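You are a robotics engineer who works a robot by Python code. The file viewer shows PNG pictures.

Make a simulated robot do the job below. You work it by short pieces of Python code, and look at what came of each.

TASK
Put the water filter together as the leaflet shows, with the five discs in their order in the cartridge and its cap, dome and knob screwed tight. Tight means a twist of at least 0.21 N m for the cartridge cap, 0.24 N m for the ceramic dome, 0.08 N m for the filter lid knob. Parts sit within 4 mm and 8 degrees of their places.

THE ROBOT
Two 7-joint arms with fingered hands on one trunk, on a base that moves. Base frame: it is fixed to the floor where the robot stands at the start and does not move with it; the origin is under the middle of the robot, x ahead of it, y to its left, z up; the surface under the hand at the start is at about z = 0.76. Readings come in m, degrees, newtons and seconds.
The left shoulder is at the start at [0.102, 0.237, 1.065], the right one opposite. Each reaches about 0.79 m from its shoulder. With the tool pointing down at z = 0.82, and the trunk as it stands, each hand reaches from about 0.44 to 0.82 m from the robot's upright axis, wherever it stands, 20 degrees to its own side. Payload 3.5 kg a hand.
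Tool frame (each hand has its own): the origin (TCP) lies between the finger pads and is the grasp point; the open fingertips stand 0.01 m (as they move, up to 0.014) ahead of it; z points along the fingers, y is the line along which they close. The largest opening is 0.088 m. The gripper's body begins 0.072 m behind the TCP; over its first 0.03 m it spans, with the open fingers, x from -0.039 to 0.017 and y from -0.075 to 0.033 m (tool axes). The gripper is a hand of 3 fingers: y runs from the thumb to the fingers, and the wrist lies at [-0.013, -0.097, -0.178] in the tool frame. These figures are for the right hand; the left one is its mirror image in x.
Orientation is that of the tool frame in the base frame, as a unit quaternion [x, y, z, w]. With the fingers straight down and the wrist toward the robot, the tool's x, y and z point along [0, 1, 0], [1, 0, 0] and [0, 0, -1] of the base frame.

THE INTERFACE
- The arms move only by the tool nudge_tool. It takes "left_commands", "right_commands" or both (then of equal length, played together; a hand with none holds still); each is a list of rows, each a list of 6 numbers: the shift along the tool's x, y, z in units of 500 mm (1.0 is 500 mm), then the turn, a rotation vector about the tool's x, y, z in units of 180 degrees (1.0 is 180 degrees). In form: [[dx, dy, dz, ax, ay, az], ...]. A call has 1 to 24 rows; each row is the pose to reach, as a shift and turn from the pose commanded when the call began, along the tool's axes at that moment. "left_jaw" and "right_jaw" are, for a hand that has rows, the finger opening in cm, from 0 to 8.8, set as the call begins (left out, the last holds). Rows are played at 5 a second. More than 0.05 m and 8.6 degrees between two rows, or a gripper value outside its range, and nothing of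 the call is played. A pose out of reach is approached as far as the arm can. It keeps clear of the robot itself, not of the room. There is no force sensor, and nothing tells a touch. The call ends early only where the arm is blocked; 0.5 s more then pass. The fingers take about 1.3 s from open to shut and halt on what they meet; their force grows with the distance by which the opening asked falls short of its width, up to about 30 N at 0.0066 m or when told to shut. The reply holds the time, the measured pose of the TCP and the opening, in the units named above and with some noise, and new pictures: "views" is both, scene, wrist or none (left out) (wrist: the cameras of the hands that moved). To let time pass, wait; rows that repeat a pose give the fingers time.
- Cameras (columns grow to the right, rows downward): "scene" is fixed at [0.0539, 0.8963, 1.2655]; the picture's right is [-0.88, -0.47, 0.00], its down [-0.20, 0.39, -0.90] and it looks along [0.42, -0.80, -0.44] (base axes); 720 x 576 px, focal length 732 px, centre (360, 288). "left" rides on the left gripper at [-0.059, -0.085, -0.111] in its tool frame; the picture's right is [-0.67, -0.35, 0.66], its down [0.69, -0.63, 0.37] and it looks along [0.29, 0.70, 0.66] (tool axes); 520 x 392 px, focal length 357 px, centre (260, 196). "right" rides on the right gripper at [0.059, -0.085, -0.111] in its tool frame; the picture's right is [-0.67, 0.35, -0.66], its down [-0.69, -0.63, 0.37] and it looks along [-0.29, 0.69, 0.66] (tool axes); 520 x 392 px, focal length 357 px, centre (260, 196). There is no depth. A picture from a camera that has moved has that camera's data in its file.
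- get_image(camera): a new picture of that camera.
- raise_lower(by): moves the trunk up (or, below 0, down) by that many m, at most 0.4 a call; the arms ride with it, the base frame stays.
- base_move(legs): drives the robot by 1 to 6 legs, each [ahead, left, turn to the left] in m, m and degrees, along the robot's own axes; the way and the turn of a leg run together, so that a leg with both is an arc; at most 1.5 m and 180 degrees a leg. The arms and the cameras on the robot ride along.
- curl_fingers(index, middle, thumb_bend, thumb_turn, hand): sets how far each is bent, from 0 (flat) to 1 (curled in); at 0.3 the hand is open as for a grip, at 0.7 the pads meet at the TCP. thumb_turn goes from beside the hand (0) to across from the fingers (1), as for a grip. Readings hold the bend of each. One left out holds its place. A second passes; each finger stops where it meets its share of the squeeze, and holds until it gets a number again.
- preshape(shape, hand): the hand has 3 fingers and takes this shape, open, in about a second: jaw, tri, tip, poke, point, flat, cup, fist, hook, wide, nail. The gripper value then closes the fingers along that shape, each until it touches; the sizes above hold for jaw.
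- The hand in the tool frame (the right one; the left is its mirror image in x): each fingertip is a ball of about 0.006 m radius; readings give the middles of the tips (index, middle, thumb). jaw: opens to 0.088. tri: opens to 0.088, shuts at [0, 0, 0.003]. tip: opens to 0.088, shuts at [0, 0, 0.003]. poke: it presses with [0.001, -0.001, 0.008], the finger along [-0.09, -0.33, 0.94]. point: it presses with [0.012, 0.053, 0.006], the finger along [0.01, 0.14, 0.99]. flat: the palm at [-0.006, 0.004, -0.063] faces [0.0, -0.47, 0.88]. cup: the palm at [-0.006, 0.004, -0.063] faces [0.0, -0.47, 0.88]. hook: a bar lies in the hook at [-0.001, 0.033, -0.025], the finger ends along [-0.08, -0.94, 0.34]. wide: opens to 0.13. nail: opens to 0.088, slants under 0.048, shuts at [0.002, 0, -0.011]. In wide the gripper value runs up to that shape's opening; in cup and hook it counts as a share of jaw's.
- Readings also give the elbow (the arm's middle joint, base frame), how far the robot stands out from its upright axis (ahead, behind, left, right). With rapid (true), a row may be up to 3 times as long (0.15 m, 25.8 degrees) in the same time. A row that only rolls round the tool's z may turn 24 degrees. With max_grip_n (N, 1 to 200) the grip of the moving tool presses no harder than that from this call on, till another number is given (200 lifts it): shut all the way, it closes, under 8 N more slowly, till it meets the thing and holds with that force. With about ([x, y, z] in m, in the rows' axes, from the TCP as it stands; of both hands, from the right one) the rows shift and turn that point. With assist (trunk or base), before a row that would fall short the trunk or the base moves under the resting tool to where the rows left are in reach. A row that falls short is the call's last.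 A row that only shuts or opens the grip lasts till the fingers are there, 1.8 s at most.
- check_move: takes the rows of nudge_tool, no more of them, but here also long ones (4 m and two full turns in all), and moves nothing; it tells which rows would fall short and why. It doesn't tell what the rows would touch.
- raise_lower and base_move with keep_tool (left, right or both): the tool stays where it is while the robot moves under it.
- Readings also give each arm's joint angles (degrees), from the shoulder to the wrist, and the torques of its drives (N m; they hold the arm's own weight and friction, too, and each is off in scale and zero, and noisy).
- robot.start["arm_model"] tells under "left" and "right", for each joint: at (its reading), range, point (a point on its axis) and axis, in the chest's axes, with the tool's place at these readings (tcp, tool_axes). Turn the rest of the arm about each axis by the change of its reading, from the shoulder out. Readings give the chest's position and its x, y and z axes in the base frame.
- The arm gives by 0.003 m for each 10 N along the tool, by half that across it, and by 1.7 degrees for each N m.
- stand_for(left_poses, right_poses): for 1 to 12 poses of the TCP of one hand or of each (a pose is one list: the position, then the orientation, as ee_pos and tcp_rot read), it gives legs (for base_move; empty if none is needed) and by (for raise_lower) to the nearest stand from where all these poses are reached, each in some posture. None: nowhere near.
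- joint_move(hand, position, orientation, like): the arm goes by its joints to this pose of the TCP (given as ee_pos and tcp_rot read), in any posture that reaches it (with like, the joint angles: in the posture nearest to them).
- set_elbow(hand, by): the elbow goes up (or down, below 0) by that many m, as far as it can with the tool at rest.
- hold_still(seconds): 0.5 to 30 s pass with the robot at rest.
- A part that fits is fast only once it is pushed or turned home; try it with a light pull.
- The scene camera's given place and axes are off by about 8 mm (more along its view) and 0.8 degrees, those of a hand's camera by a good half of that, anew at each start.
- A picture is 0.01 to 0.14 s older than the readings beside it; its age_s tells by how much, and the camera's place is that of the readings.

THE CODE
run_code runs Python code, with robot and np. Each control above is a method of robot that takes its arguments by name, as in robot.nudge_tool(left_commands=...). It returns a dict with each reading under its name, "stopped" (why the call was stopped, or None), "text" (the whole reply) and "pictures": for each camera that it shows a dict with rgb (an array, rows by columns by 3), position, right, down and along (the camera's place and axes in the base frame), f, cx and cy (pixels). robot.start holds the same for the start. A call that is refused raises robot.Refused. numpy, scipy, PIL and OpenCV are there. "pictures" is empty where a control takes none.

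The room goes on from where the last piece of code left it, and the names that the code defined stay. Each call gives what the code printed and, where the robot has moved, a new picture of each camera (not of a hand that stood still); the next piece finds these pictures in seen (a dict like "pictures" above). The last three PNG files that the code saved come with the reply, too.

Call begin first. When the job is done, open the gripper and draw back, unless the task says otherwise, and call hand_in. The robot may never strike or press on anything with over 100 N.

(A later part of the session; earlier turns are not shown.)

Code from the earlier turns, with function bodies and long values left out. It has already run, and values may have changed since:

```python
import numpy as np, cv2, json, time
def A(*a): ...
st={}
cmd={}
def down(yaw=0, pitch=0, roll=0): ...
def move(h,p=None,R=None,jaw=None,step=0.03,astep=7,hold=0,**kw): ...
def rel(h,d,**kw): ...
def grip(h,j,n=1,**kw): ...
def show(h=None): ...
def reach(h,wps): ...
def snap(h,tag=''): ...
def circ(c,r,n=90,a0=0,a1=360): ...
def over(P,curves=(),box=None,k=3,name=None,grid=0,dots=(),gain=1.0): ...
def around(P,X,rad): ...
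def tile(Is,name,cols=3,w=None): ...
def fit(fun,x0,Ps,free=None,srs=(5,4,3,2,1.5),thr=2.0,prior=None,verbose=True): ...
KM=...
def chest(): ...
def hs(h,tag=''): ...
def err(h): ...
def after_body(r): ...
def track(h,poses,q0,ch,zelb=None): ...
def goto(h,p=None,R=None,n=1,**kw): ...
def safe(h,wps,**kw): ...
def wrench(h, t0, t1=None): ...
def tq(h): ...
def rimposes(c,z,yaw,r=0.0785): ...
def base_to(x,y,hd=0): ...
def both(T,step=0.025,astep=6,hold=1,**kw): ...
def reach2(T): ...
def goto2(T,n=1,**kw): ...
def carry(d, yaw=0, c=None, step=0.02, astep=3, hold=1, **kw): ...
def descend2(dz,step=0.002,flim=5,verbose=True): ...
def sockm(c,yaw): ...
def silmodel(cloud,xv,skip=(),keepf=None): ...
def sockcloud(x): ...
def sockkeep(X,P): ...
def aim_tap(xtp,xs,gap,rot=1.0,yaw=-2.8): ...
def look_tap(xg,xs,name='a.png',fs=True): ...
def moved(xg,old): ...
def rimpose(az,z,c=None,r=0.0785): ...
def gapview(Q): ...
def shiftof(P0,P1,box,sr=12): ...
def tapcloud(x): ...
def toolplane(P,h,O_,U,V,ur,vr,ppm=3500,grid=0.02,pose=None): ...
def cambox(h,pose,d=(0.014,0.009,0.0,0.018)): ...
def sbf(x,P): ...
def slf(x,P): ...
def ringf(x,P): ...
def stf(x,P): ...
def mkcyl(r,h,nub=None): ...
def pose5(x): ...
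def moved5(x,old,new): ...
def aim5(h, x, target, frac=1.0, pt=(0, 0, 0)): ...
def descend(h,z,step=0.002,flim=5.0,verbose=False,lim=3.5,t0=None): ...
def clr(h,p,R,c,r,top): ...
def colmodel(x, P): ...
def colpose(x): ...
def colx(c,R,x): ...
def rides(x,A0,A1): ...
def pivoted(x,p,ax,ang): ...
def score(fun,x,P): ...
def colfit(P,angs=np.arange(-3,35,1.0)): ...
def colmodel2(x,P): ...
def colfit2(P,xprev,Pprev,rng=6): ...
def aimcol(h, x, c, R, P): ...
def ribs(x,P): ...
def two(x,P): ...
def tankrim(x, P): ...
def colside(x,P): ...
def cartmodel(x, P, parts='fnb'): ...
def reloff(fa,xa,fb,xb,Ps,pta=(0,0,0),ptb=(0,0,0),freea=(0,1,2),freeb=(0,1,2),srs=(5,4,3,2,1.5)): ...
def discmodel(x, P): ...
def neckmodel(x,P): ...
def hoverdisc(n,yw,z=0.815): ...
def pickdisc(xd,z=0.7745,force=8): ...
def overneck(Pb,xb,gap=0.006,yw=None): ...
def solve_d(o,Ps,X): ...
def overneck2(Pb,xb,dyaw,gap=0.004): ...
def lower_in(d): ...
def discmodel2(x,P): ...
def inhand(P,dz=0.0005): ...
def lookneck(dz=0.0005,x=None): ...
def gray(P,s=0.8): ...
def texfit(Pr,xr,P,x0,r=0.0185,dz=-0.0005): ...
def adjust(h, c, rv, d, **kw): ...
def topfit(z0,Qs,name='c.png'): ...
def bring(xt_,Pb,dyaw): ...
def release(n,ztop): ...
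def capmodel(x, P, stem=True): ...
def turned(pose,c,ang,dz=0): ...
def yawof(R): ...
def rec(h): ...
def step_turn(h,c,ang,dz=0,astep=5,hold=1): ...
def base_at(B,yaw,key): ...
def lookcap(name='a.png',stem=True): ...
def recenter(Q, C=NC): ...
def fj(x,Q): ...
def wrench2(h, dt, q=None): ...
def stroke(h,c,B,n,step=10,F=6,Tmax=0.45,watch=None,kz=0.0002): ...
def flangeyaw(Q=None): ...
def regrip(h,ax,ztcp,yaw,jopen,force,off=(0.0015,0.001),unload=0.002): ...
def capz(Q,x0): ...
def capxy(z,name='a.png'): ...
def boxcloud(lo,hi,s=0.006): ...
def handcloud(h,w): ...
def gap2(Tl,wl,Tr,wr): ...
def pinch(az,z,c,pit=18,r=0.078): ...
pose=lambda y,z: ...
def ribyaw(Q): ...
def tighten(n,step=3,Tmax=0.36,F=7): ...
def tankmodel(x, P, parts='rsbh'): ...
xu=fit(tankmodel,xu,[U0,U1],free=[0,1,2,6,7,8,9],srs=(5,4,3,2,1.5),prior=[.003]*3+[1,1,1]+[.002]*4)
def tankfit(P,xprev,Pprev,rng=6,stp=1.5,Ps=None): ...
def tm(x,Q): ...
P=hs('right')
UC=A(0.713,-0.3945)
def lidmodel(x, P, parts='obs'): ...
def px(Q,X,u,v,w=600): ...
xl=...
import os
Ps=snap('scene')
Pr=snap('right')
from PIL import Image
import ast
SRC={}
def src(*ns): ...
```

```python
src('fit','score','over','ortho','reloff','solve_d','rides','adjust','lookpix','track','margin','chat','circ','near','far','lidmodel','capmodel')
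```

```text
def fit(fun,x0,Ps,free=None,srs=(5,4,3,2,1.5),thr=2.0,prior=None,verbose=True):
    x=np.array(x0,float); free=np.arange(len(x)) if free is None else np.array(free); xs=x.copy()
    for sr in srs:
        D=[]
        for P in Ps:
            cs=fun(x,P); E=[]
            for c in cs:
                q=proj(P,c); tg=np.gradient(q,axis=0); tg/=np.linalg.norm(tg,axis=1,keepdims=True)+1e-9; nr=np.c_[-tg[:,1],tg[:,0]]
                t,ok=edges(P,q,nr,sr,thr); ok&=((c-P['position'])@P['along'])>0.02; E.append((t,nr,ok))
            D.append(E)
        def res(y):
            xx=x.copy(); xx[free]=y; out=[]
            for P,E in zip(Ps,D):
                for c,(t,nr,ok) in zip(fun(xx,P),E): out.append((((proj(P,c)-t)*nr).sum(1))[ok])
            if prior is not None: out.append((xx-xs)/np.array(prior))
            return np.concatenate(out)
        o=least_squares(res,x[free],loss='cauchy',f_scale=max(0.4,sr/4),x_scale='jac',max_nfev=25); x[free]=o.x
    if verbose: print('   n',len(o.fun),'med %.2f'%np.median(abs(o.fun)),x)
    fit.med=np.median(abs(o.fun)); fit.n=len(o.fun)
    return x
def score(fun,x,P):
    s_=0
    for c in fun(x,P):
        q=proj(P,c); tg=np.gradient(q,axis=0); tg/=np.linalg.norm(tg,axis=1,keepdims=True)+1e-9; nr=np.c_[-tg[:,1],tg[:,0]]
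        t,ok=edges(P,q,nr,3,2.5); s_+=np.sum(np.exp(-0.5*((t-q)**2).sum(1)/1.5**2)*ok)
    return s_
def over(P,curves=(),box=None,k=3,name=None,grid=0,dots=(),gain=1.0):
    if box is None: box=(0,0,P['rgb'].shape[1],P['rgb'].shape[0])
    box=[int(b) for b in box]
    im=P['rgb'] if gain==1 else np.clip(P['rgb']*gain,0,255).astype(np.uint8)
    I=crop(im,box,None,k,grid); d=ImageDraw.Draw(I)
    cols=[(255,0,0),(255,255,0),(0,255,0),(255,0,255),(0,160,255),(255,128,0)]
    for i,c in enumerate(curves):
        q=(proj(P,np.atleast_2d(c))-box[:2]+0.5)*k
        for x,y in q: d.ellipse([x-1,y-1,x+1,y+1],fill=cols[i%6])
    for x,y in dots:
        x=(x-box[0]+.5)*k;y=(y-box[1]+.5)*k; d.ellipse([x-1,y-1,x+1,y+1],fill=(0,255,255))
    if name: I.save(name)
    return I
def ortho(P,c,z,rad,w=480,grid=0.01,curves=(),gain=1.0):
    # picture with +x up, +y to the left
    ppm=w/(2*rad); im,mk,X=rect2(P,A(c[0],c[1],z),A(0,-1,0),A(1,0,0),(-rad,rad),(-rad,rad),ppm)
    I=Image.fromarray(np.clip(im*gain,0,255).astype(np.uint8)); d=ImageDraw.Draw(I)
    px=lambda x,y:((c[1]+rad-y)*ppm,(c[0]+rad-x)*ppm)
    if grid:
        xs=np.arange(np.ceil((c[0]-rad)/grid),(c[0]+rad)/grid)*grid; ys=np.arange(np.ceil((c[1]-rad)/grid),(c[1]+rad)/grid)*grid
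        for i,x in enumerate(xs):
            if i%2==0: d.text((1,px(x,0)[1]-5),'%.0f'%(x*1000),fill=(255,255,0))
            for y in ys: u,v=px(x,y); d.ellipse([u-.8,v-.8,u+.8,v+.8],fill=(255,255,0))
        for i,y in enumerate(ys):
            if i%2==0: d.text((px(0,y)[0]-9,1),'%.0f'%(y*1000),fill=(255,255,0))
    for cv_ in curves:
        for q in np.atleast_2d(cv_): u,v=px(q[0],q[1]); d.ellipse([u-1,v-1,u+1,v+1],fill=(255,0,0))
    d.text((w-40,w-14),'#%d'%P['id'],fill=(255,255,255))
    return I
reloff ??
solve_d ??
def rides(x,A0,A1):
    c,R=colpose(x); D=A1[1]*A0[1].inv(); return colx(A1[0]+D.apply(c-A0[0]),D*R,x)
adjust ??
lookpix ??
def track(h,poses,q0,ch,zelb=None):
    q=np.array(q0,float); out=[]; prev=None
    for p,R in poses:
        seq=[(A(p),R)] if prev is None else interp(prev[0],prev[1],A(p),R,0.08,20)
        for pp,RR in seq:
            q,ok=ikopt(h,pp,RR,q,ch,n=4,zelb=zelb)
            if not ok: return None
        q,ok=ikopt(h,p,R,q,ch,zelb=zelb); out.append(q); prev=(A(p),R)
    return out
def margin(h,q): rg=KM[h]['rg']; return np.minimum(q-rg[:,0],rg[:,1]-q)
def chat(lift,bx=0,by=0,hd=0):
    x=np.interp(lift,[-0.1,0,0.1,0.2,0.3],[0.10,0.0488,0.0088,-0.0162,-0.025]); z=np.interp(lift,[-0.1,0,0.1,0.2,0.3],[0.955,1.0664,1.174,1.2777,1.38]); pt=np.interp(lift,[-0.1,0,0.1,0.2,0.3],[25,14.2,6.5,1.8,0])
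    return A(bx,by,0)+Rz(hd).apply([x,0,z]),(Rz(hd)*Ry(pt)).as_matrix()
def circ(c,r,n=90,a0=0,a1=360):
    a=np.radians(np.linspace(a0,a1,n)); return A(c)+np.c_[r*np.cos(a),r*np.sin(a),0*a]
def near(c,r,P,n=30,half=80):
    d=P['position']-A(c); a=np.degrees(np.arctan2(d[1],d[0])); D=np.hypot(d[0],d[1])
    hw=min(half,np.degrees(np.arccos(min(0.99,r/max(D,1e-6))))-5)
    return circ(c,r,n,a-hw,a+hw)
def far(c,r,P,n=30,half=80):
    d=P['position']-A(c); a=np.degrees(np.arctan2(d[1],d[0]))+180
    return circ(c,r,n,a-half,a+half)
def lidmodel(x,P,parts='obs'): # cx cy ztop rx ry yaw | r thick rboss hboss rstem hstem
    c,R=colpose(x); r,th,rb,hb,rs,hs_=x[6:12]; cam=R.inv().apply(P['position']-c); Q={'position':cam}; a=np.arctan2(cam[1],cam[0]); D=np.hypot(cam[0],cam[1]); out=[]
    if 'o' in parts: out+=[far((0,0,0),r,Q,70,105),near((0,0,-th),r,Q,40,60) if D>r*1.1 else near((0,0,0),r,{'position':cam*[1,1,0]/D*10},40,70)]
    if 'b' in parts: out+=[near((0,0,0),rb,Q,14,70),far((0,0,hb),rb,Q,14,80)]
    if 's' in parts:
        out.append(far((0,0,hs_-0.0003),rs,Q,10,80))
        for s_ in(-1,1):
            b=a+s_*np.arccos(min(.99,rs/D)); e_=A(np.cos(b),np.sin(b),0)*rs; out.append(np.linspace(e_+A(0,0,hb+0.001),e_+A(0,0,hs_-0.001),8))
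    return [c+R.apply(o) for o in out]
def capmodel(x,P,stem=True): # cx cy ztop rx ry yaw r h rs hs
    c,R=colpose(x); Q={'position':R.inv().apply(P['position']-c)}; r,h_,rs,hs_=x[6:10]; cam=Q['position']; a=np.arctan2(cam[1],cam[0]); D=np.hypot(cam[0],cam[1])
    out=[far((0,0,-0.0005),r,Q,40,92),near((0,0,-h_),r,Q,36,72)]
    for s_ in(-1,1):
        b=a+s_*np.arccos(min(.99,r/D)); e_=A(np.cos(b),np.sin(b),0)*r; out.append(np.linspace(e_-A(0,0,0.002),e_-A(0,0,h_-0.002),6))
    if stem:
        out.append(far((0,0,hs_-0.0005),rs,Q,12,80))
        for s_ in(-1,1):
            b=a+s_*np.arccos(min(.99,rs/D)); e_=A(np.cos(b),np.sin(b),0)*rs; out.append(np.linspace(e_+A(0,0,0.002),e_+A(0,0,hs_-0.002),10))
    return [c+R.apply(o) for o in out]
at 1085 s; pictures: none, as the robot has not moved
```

```python
h='right'
print(cmd[h][0])
r=safe(h,[(A(0.665,-0.125,0.7885),down(45))],step=0.025)
r=goto(h,A(0.665,-0.125,0.7885),down(45))
show('right')
ok=descend(h,0.7805,step=0.002,flim=4,verbose=True)
P=hs('right'); over(P,k=2,name='a.png')
```

```text
[ 0.5617 -0.2959  0.7885]
Traceback (most recent call last):
  File "code193", line 3, in <module>
    r=safe(h,[(A(0.665,-0.125,0.7885),down(45))],step=0.025)
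RuntimeError: right hand would fall short: row 1 (row 1: the arm is stretched; short by 0.037 m and 0.0 degrees; the last pose is in reach with the trunk moved by -0.1 m; with assist the robot looks for a place from which the rows are in reach)
right fingertips at the last pose, as now bent (base frame): [[0.67, -0.113, 0.786], [0.679, -0.125, 0.787], [0.657, -0.132, 0.787]]
at 1085 s; pictures: scene
```

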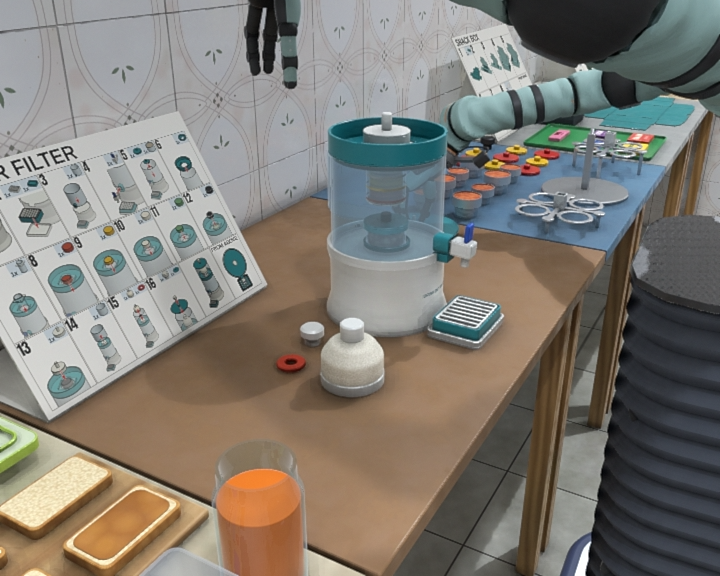

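```python
h='right'
r=rel(h,(0,0,0.004),hold=1,quiet=True)
after_body(robot.raise_lower(by=-0.08,keep_tool='right'))
show()
print(reach(h,[(A(0.655,-0.125,0.780),down(45))]))
P=hs('right'); over(P,k=2,name='a.png')
```

```text
left p [0.4917 0.2458 1.0604] err mm [0. 0. 0.] aerr [0. 0. 0.] w 0.0771 q [76.3, 93.8, -34.5, 97.2, 137.3, -90.0, 15.2] elb [0.1758, 0.4184, 1.1285]
right p [ 0.5616 -0.2965  0.7944] err mm [0. 0. 0.] aerr [0. 0. 0.] w 0.0108 q [66.4, 63.7, -54.1, 94.4, 94.9, -57.9, 12.5] elb [0.2711, -0.5451, 0.9966]
(True, 'every row is in reach\nright fingertips at the last pose, as now bent (base frame): [[0.66, -0.114, 0.776], [0.669, -0.125, 0.776], [0.647, -0.133, 0.777]]')
at 1087 s; pictures: scene, right, left, a.png
```

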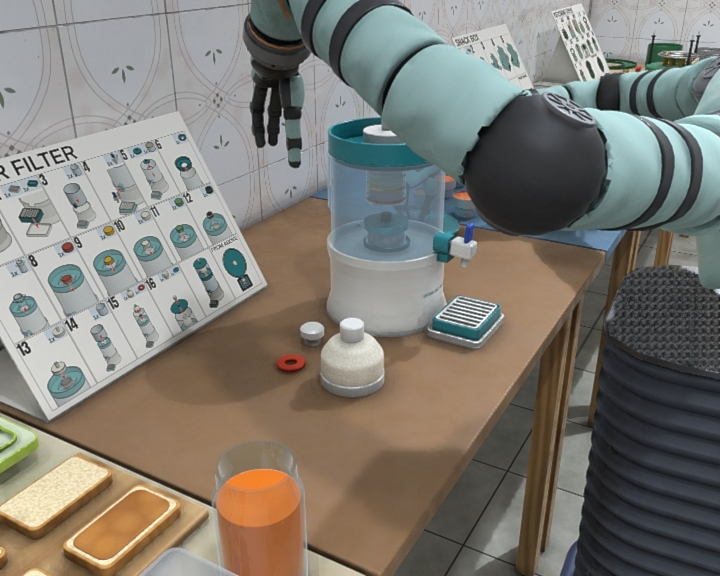

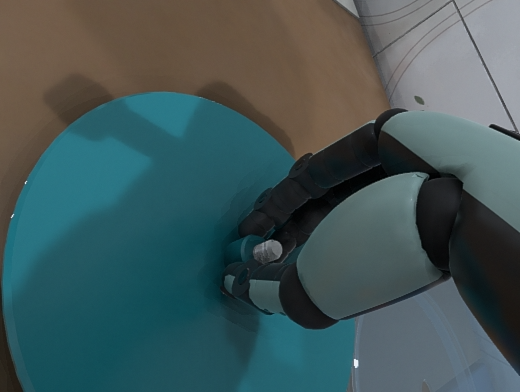

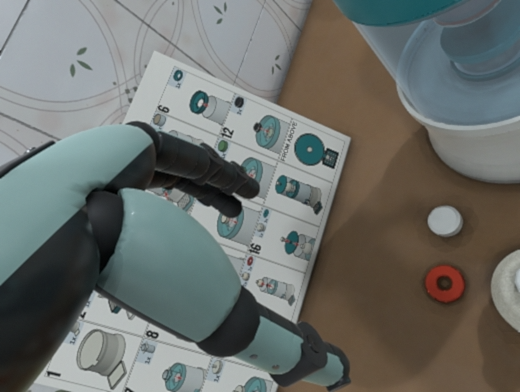

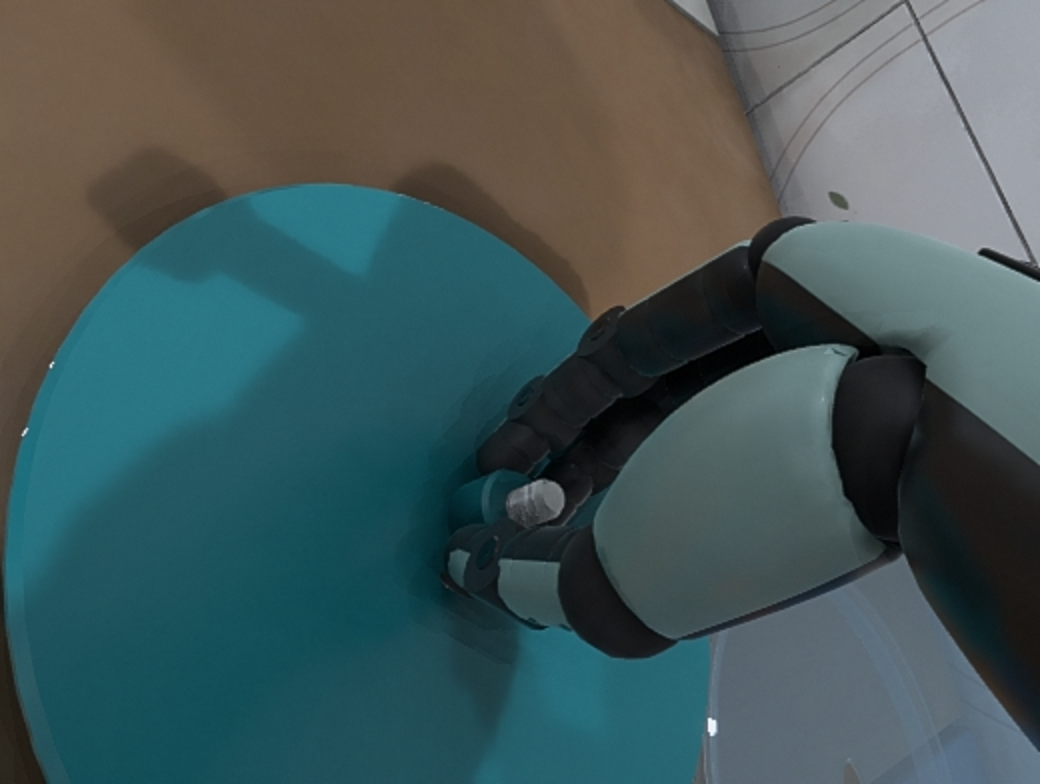

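```python
h='right'
r=safe(h,[(A(0.655,-0.125,0.791),down(45))],step=0.025)
r=goto(h,A(0.655,-0.125,0.790),down(45))
show('right')
ok=descend(h,0.7805,step=0.002,flim=4,verbose=True)
P=hs('right'); over(P,k=2,name='a.png')
```

```text
right p [ 0.654  -0.1251  0.7887] err mm [-1.  -0.1 -1.3] aerr [ 0.21 -0.09 -0.18] w 0.0107 q [83.5, 28.8, -58.4, 56.2, 89.3, -60.3, 11.9] elb [0.3555, -0.3712, 0.987]
  z 0.7880 m 0.7860 e [-2.2 -0.5 -2. ] a [-0.12  0.3  -0.28] F [-0. -0. -0.] w 0.0108
  z 0.7860 m 0.7843 e [-1.3 -0.6 -1.7] a [-0.12  0.3  -0.28] F [0.2 0.3 1.3] w 0.0108
  z 0.7840 m 0.7834 e [ 0.5 -0.7 -0.6] a [-0.12  0.3  -0.18] F [6.8 1.9 0.9] w 0.0108
  z 0.7820 m 0.7815 e [-1.3 -0.7 -0.5] a [-0.12  0.3  -0.18] F [-0.1 -0.1  3.6] w 0.0109
  z 0.7805 m 0.7813 e [-1.  -0.3  0.8] a [-0.12  0.3  -0.18] F [-2.9 -1.5  5.2] w 0.0111
CONTACT z 0.7805 meas [ 0.654  -0.1253  0.7813] e [-1.  -0.3  0.8] a [-0.12  0.3  -0.18] F [-2.9 -1.5  5.2] T [ 0.09 -0.41 -0.21]
at 1095 s; pictures: scene, right, a.png
```

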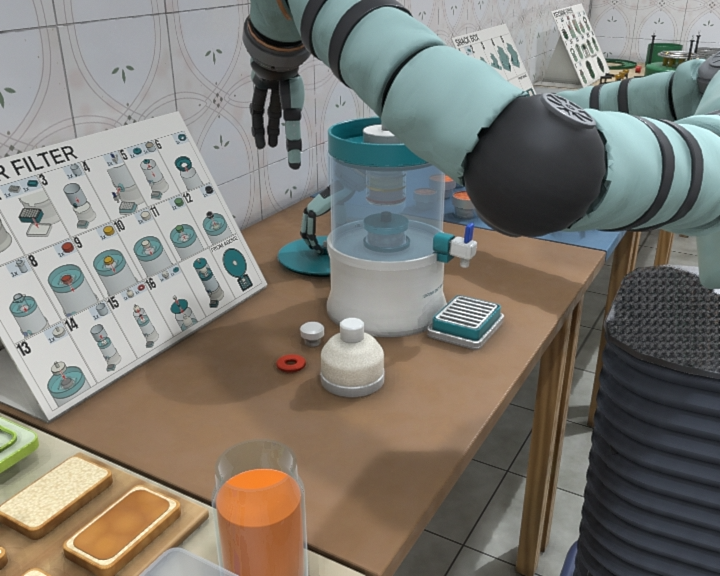

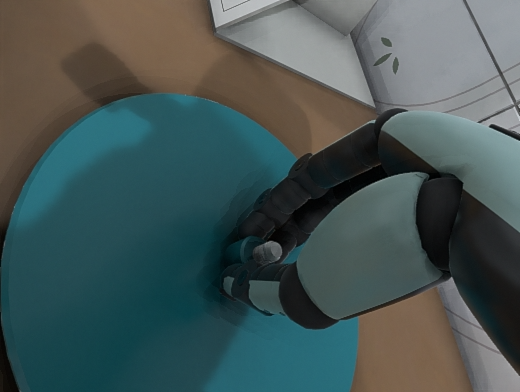

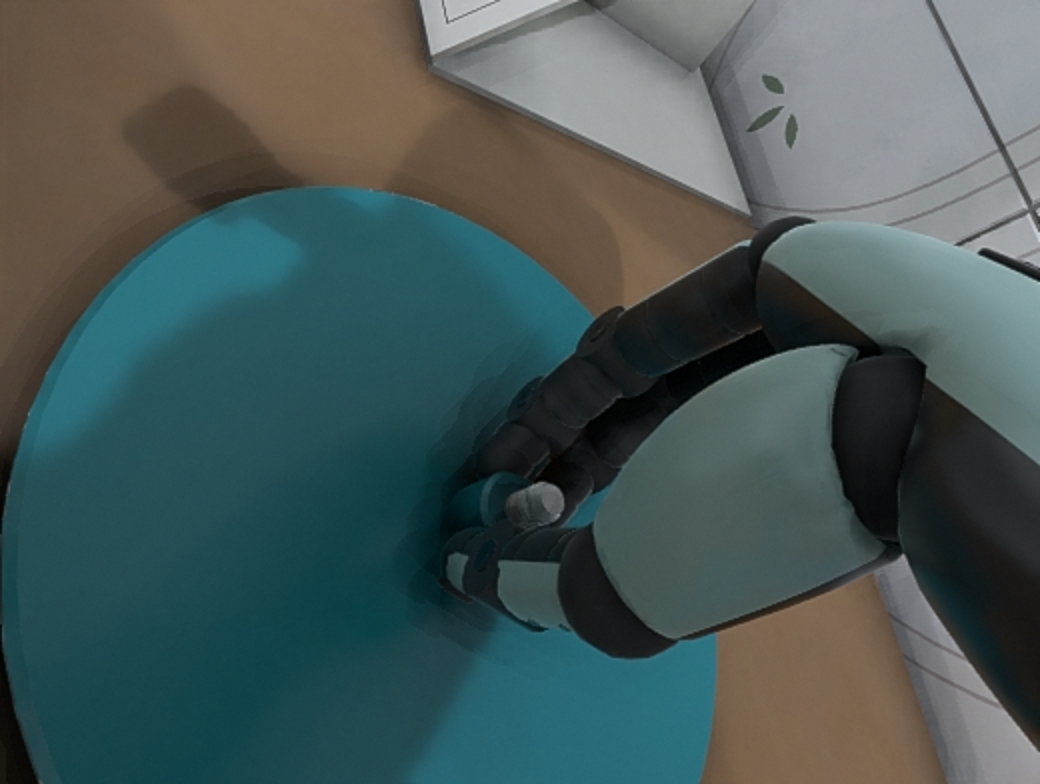

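```python
h='right'
rel(h,(0,0,0.002),hold=1,quiet=True)
grip(h,4.0,2)
rel(h,(0,0,0.06),hold=1,quiet=True)
P=hs('right')
x0=np.array(xl,float); x0[:2]=(0.655,-0.125); x0[3:5]=0; x0[2]=0.768
xl2=fit(lidmodel,x0,[P],free=[0,1],srs=(10,6,4,2))
over(P,lidmodel(xl2,P),k=2,name='a.png')
LC=xl2[:2].copy()
safe(h,[(A(0.62,-0.20,0.96),down(20)),(A(0.62,-0.32,0.97),down(-40))])
P=hs('right'); over(P,[circ((*UC[:2],0.876),0.080)],k=2,name='b.png'); print(UC,xu); show()
```

```text
n 93 med 0.31 [ 0.6564 -0.1242  0.768   0.      0.      0.      0.0829  0.003   0.0088  0.0107  0.0041  0.0213]
[ 0.713  -0.3945] [ 0.753  -0.3004  0.8761  0.      0.      0.      0.0804  0.1064  0.0077  0.1073]
left p [0.4924 0.2451 1.0595] err mm [ 0.7 -0.7 -0.9] aerr [-0.2   0.16 -0.05] w 0.0771 q [76.0, 93.6, -34.7, 97.2, 137.0, -89.6, 15.1] elb [0.1749, 0.4121, 1.1278]
right p [ 0.6178 -0.3193  0.9704] err mm [-2.2  0.7  0.4] aerr [-0.1  -0.05 -0.1 ] w 0.0401 q [105.3, 57.2, -75.5, 85.3, 100.9, -113.7, 127.1] elb [0.3313, -0.474, 1.1336]
at 1102 s; pictures: scene, right, a.png, b.png
```

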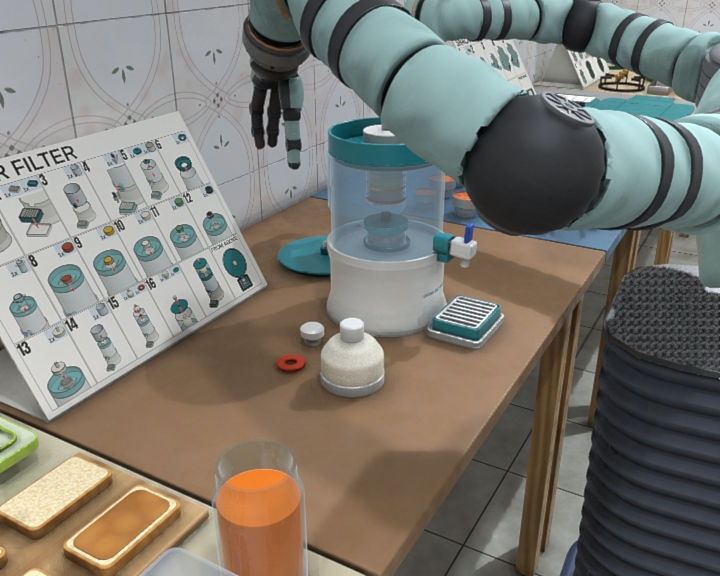

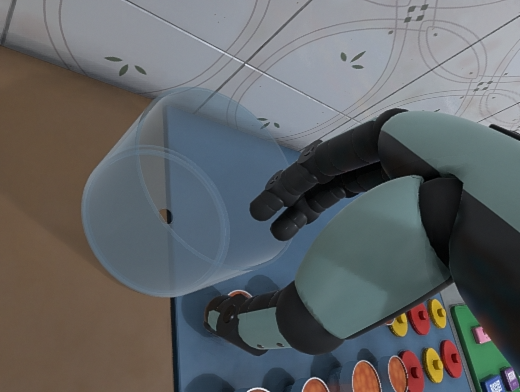

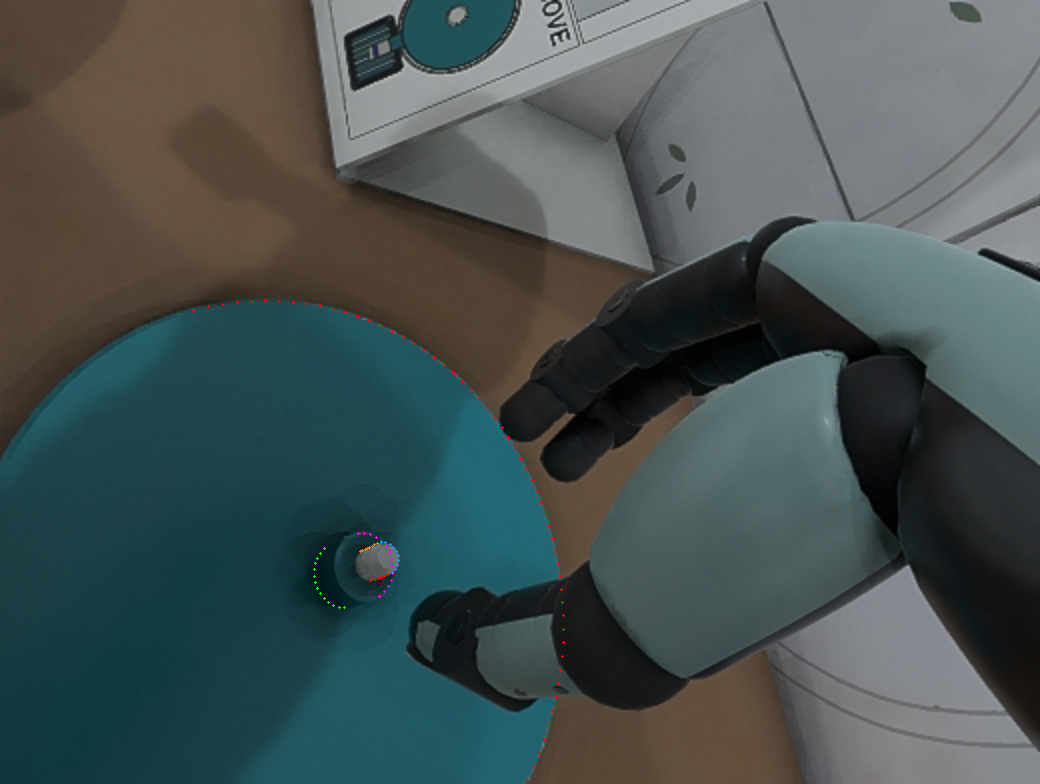

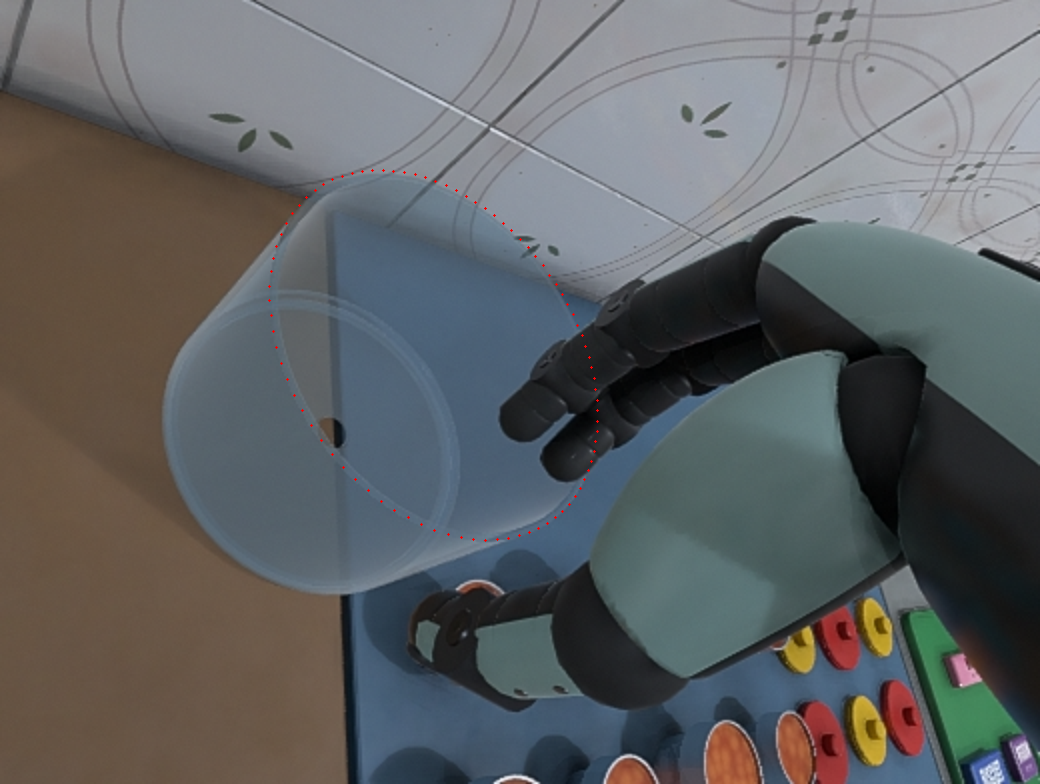

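```python
h='right'
x0=np.array(xu,float); x0[:2]=UC[:2]
xu2=fit(tankmodel,x0,[P],free=[0,1,2],srs=(5,3,2,1.5)); UC=xu2[:2].copy()
pp,Rp=rimpose(145,0.861,UC); print(pp)
W=[(pp+[0,0,0.045],Rp),(pp,Rp),(pp+[-0.045,0.075,0.004],down(-35)),(A(0.50,-0.285,0.865),down(-15)),(A(0.41,-0.29,0.865),down(-8))]
print(reach(h,W))
qs=track(h,W,st['right_joint angles'],chest()); print(None if qs is None else np.round(qs)); print(KM[h]['rg'].T)
safe(h,W[:1]); goto(h,*W[0])
P=hs('right'); over(P,[circ((*UC[:2],0.876),0.080),pp],k=2,name='b.png'); show('right')
```

```text
n 170 med 0.39 [ 0.7131 -0.3955  0.8738  0.      0.      0.      0.0804  0.1064  0.0077  0.1073]
[ 0.6488 -0.3505  0.861 ]
(True, 'every row is in reach\nright fingertips at the last pose, as now bent (base frame): [[0.436, -0.288, 0.861], [0.434, -0.302, 0.861], [0.383, -0.285, 0.862]]')
[[  94.   56.  -71.   78.   86. -100.  111.]
 [  87.   53.  -67.   78.   80.  -98.  111.]
 [  96.   51.  -79.   89.   88. -105.  130.]
 [  75.   63.  -57.  121.   83. -111.  122.]
 [  56.   63.  -38.  141.   89. -128.  127.]]
[[ -66.  -23. -147.    2. -164. -164. -172.]
 [ 170.  147.  147.  144.  164.  164.  172.]]
right p [ 0.6485 -0.3515  0.9053] err mm [-0.3386 -1.0371 -0.7   ] aerr [-0.05  0.1  -0.33] w 0.0401 q [95.8, 56.7, -73.3, 79.6, 87.8, -99.1, 112.2] elb [0.3304, -0.4798, 1.0912]
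at 1104 s; pictures: scene, right, b.png
```

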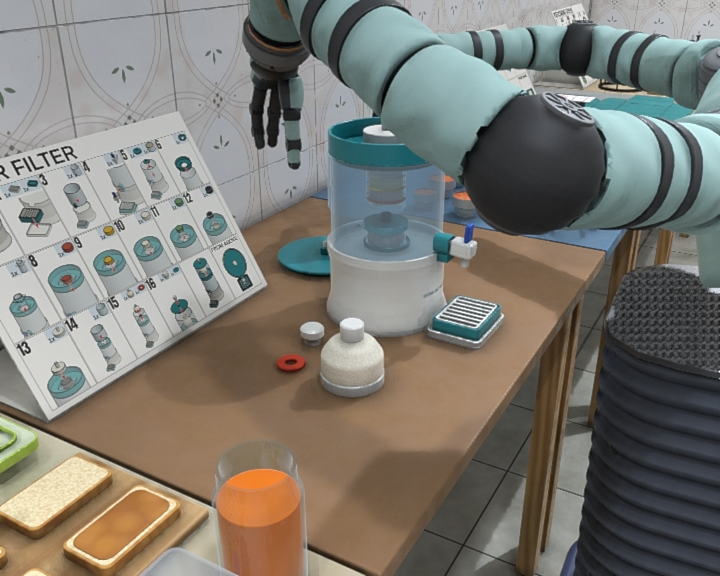

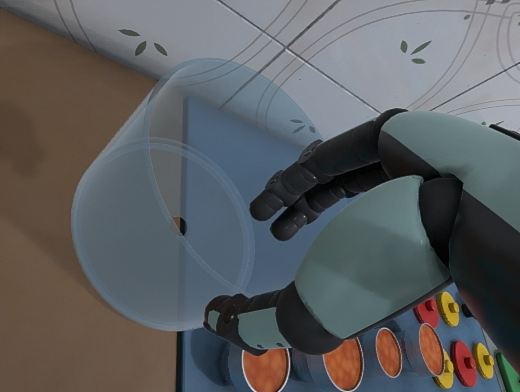

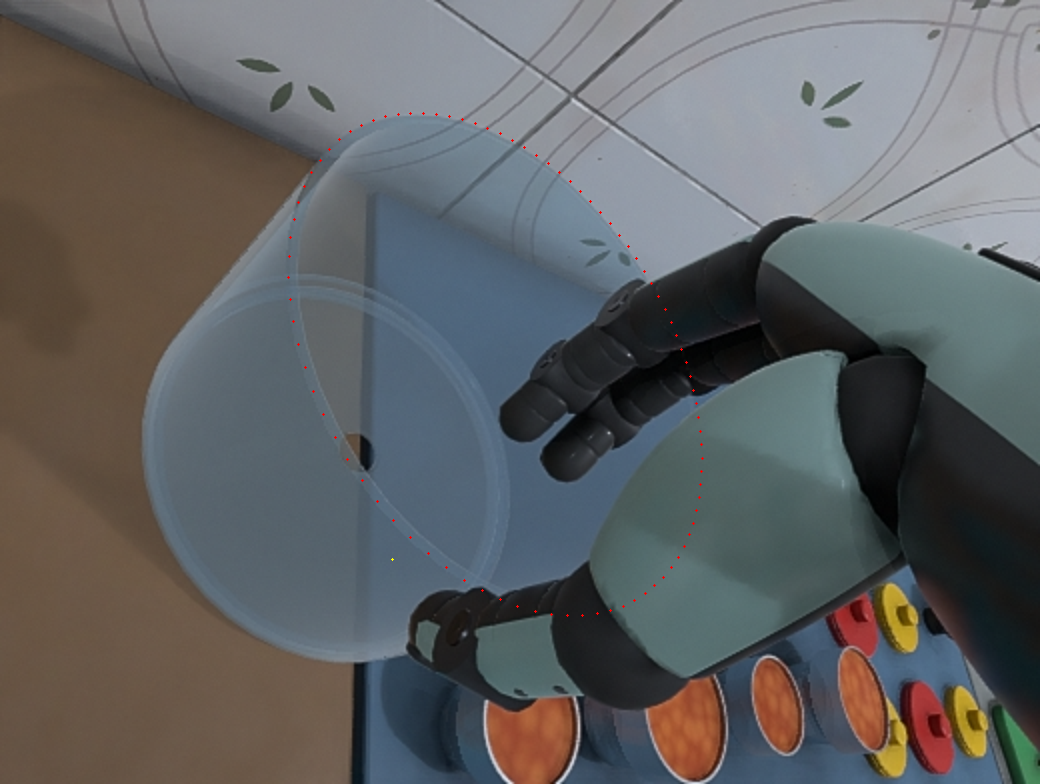

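```python
h='right'
move(h,pp+[0,0,0.015],Rp,quiet=True); goto(h,pp,Rp)
P0=hs('right')
grip(h,0,1,max_grip_n=14); print('w',st['right_grip_width'])
t0=tq(h)
rel(h,(0,0,0.004),quiet=True)
r=move(h,pp+[-0.015,0.028,0.004],Rp,step=0.01,quiet=True); print(err(h),wrench(h,t0)[:3].round(1))
P1=hs('right')
tile([over(P0,k=1.5),over(P1,k=1.5)],'a.png',2)
```

```text
w 0.0002
(array([-0.5386, -2.0371,  0.4   ]), array([-0.2074,  0.1504,  0.2823])) [-1.9 -1.1 -1.8]
Traceback (most recent call last):
  File "code198", line 9, in <module>
    tile([over(P0,k=1.5),over(P1,k=1.5)],'a.png',2)
          ~~~~^^^^^^^^^^
TypeError: 'float' object cannot be interpreted as an integer
at 1111 s; pictures: scene, right
```

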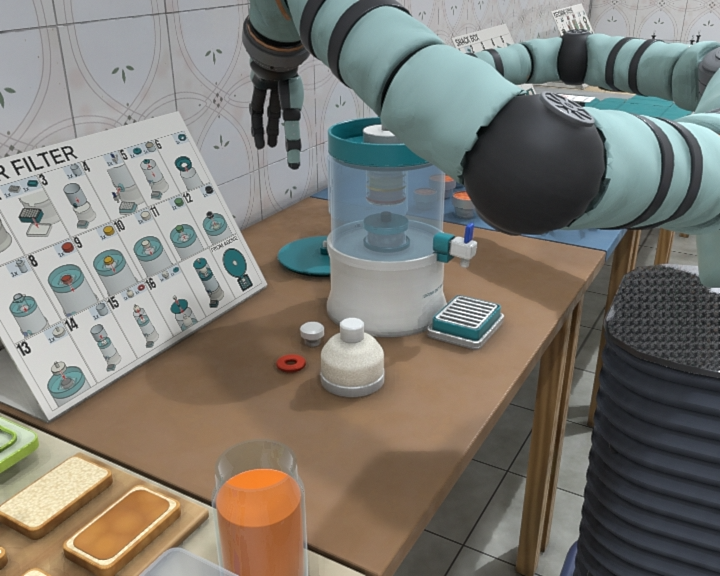

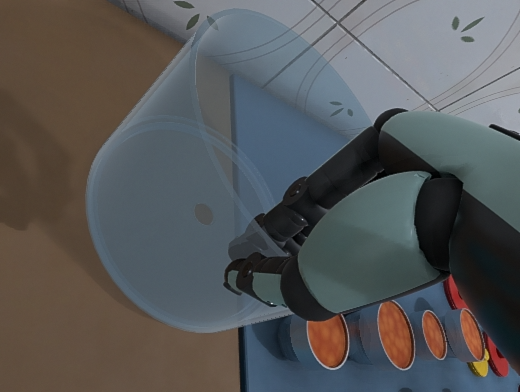

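```python
h='right'
r=move(h,pp+[-0.045,0.08,0.004],Rp,step=0.015,quiet=True); print(err(h),wrench(h,t0)[:3].round(1),st['right_grip_width'])
P2=hs('right')
xa=xu2.copy(); xa[2]=0.876
x2=tankfit(P2,xa,P0,rng=4.5)
over(P2,tankmodel(x2,P2),k=2,name='a.png')
```

```text
(array([ 0.1614, -1.8371,  0.5   ]), array([-0.1058,  0.2033,  0.2823])) [-0.8  0.4 -2.6] 0.0002
rot [ 3.  -1.5 -1.5] x [ 0.6657 -0.314   0.8776  0.7005  1.0577] med 0.23 n 145 in tool c [ 0.0008  0.0744 -0.0123] n [-0.003  0.02  -1.   ] low 0.7590
at 1112 s; pictures: scene, right, a.png
```

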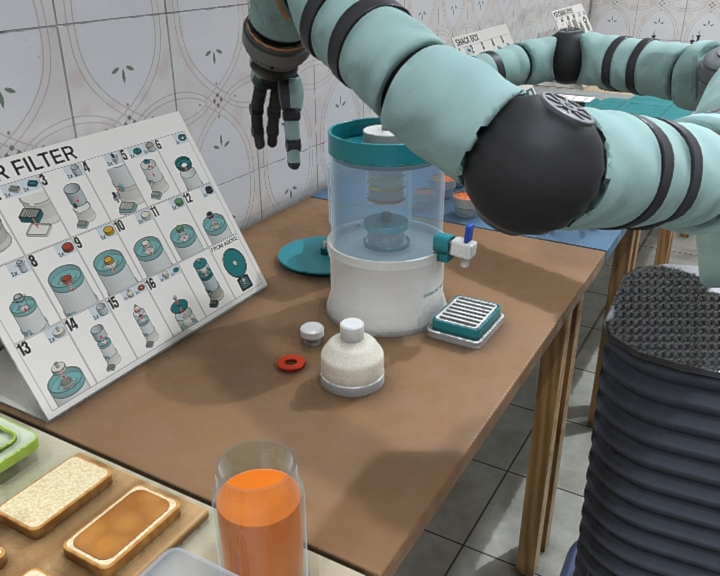

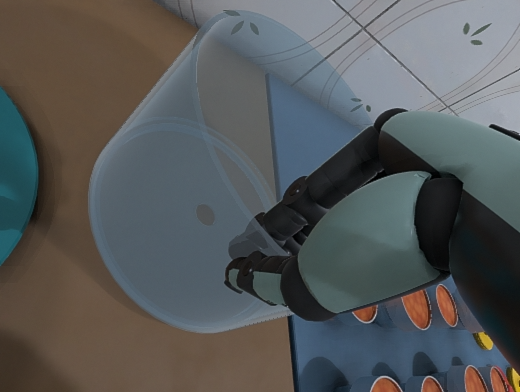

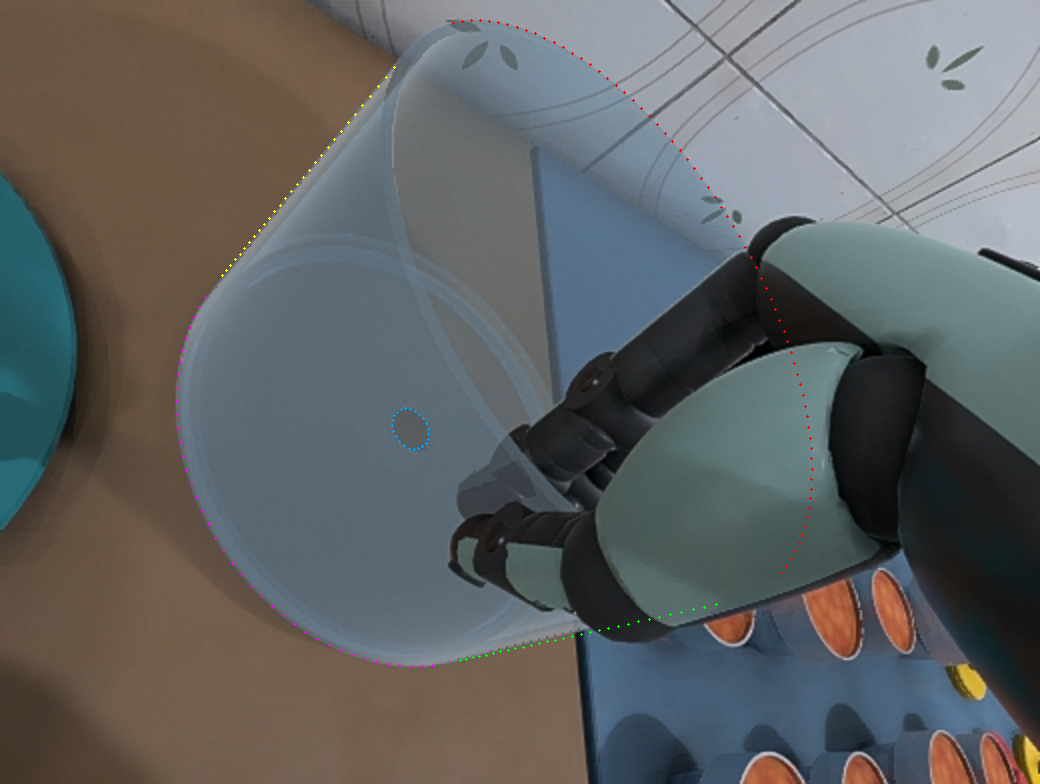

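```python
h='right'
r=safe(h,[(A(0.50,-0.282,0.865),down(-16)),(A(0.405,-0.29,0.865),down(-8))],step=0.018,astep=4); print(err(h),st['right_grip_width'])
P3=hs('right')
x3=tankfit(P3,x2,P2,rng=4.5)
over(P3,tankmodel(x3,P3),k=2,name='a.png'); show('right'); print({k:v for k,v in st.items() if 'stand' in k or 'out' in k})
```

```text
(array([0.8, 0.3, 0.3]), array([-0.173 , -0.1504,  0.2964])) 0.0002
rot [ 0.  -1.5 -1.5] x [ 0.4807 -0.3002  0.8777  0.6     0.6986] med 0.19 n 152 in tool c [-0.0004  0.0757 -0.0122] n [-0.011  0.016 -1.   ] low 0.7595
right p [ 0.4058 -0.2897  0.8653] err mm [0.8 0.3 0.3] aerr [-0.17 -0.15  0.3 ] w 0.0002 q [87.5, 77.8, -75.7, 143.5, 80.6, -101.3, 130.5] elb [0.2559, -0.569, 1.0971]
{'stands out': [0.589, 0.256, 0.575, 0.539], "left joints allow a turn about the tool's z of": [40.0, -150.0], "right joints allow a turn about the tool's z of": [30.0, -160.0], 'right hand out of reach, approached as far as the arm can': 'row 3 (row 3: the arm is stretched; short by 0.005 m and 0.0 degrees)'}
at 1115 s; pictures: scene, right, a.png
```

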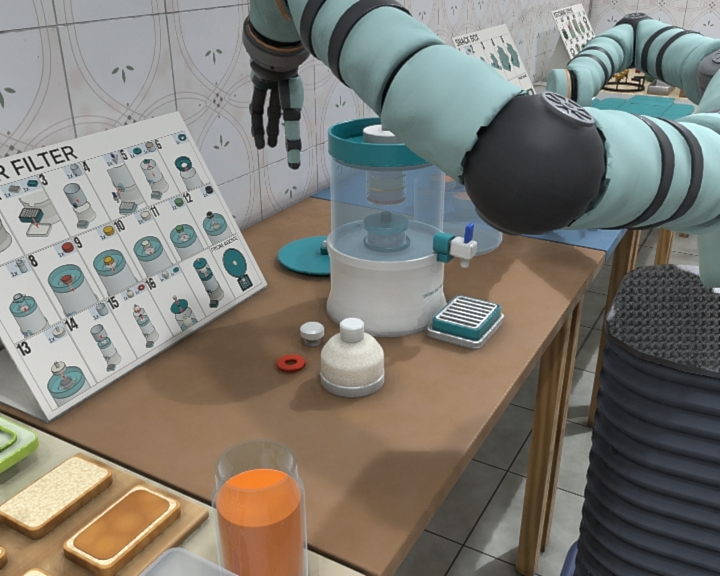

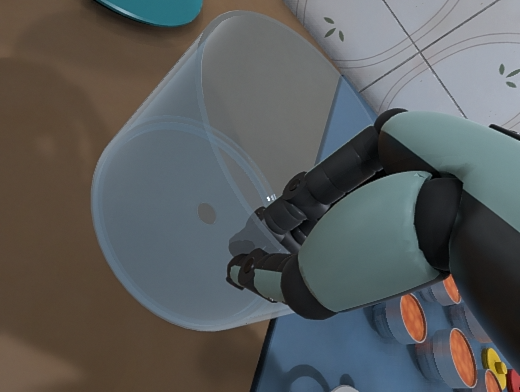

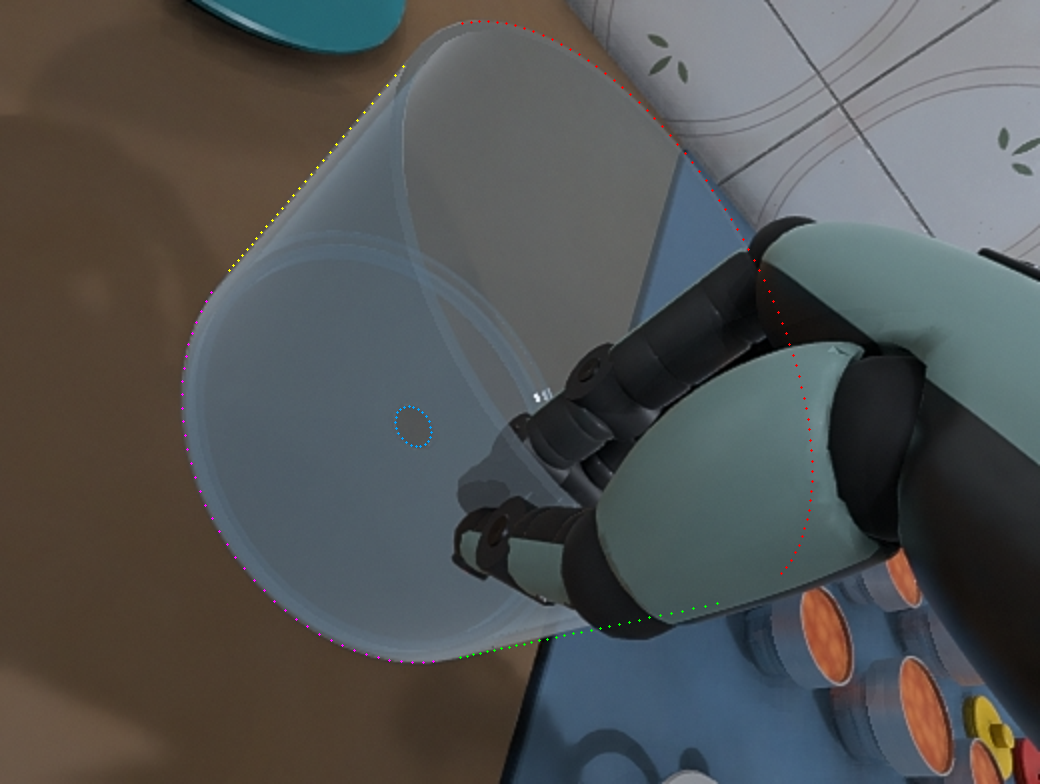

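```python
h='right'
X,Y,H=st['robot x, y, heading']
base_to(X-0.105,Y,H)
show()
P4=hs('right'); x4=tankfit(P4,x3,P3,rng=4.5)
rel(h,(0,0,-0.004),hold=1,quiet=True)
grip(h,4.0,2)
rel(h,(0,0,0.05),hold=1,quiet=True)
P5=hs('right')
x0=x4.copy(); x0[2:5]=(0.876,0,0)
x5=fit(tankmodel,x0,[P5],free=[0,1],srs=(6,4,3,2,1.5)); UC=x5[:2].copy()
over(P5,tankmodel(x5,P5),k=2,name='a.png')
```

```text
base [-0.1406, -0.0987, -0.0]
left p [0.3876 0.244  1.0596] err mm [0. 0. 0.] aerr [0. 0. 0.] w 0.0771 q [76.0, 93.4, -34.8, 97.0, 136.9, -89.7, 15.0] elb [0.071, 0.416, 1.1272]
right p [ 0.3004 -0.291   0.8647] err mm [0. 0. 0.] aerr [0. 0. 0.] w 0.0002 q [87.4, 77.8, -75.7, 143.3, 80.7, -101.2, 130.3] elb [0.1506, -0.5683, 1.0985]
rot [ 0.  0. -3.] x [ 0.3746 -0.3058  0.8769  0.6605  0.9277] med 0.21 n 149 in tool c [-0.0046  0.0755 -0.0122] n [-0.014  0.016 -1.   ] low 0.7584
   n 127 med 0.33 [ 0.3737 -0.305   0.876   0.      0.     20.7655  0.0804  0.1064  0.0077  0.1073]
at 1121 s; pictures: scene, right, left, a.png
```

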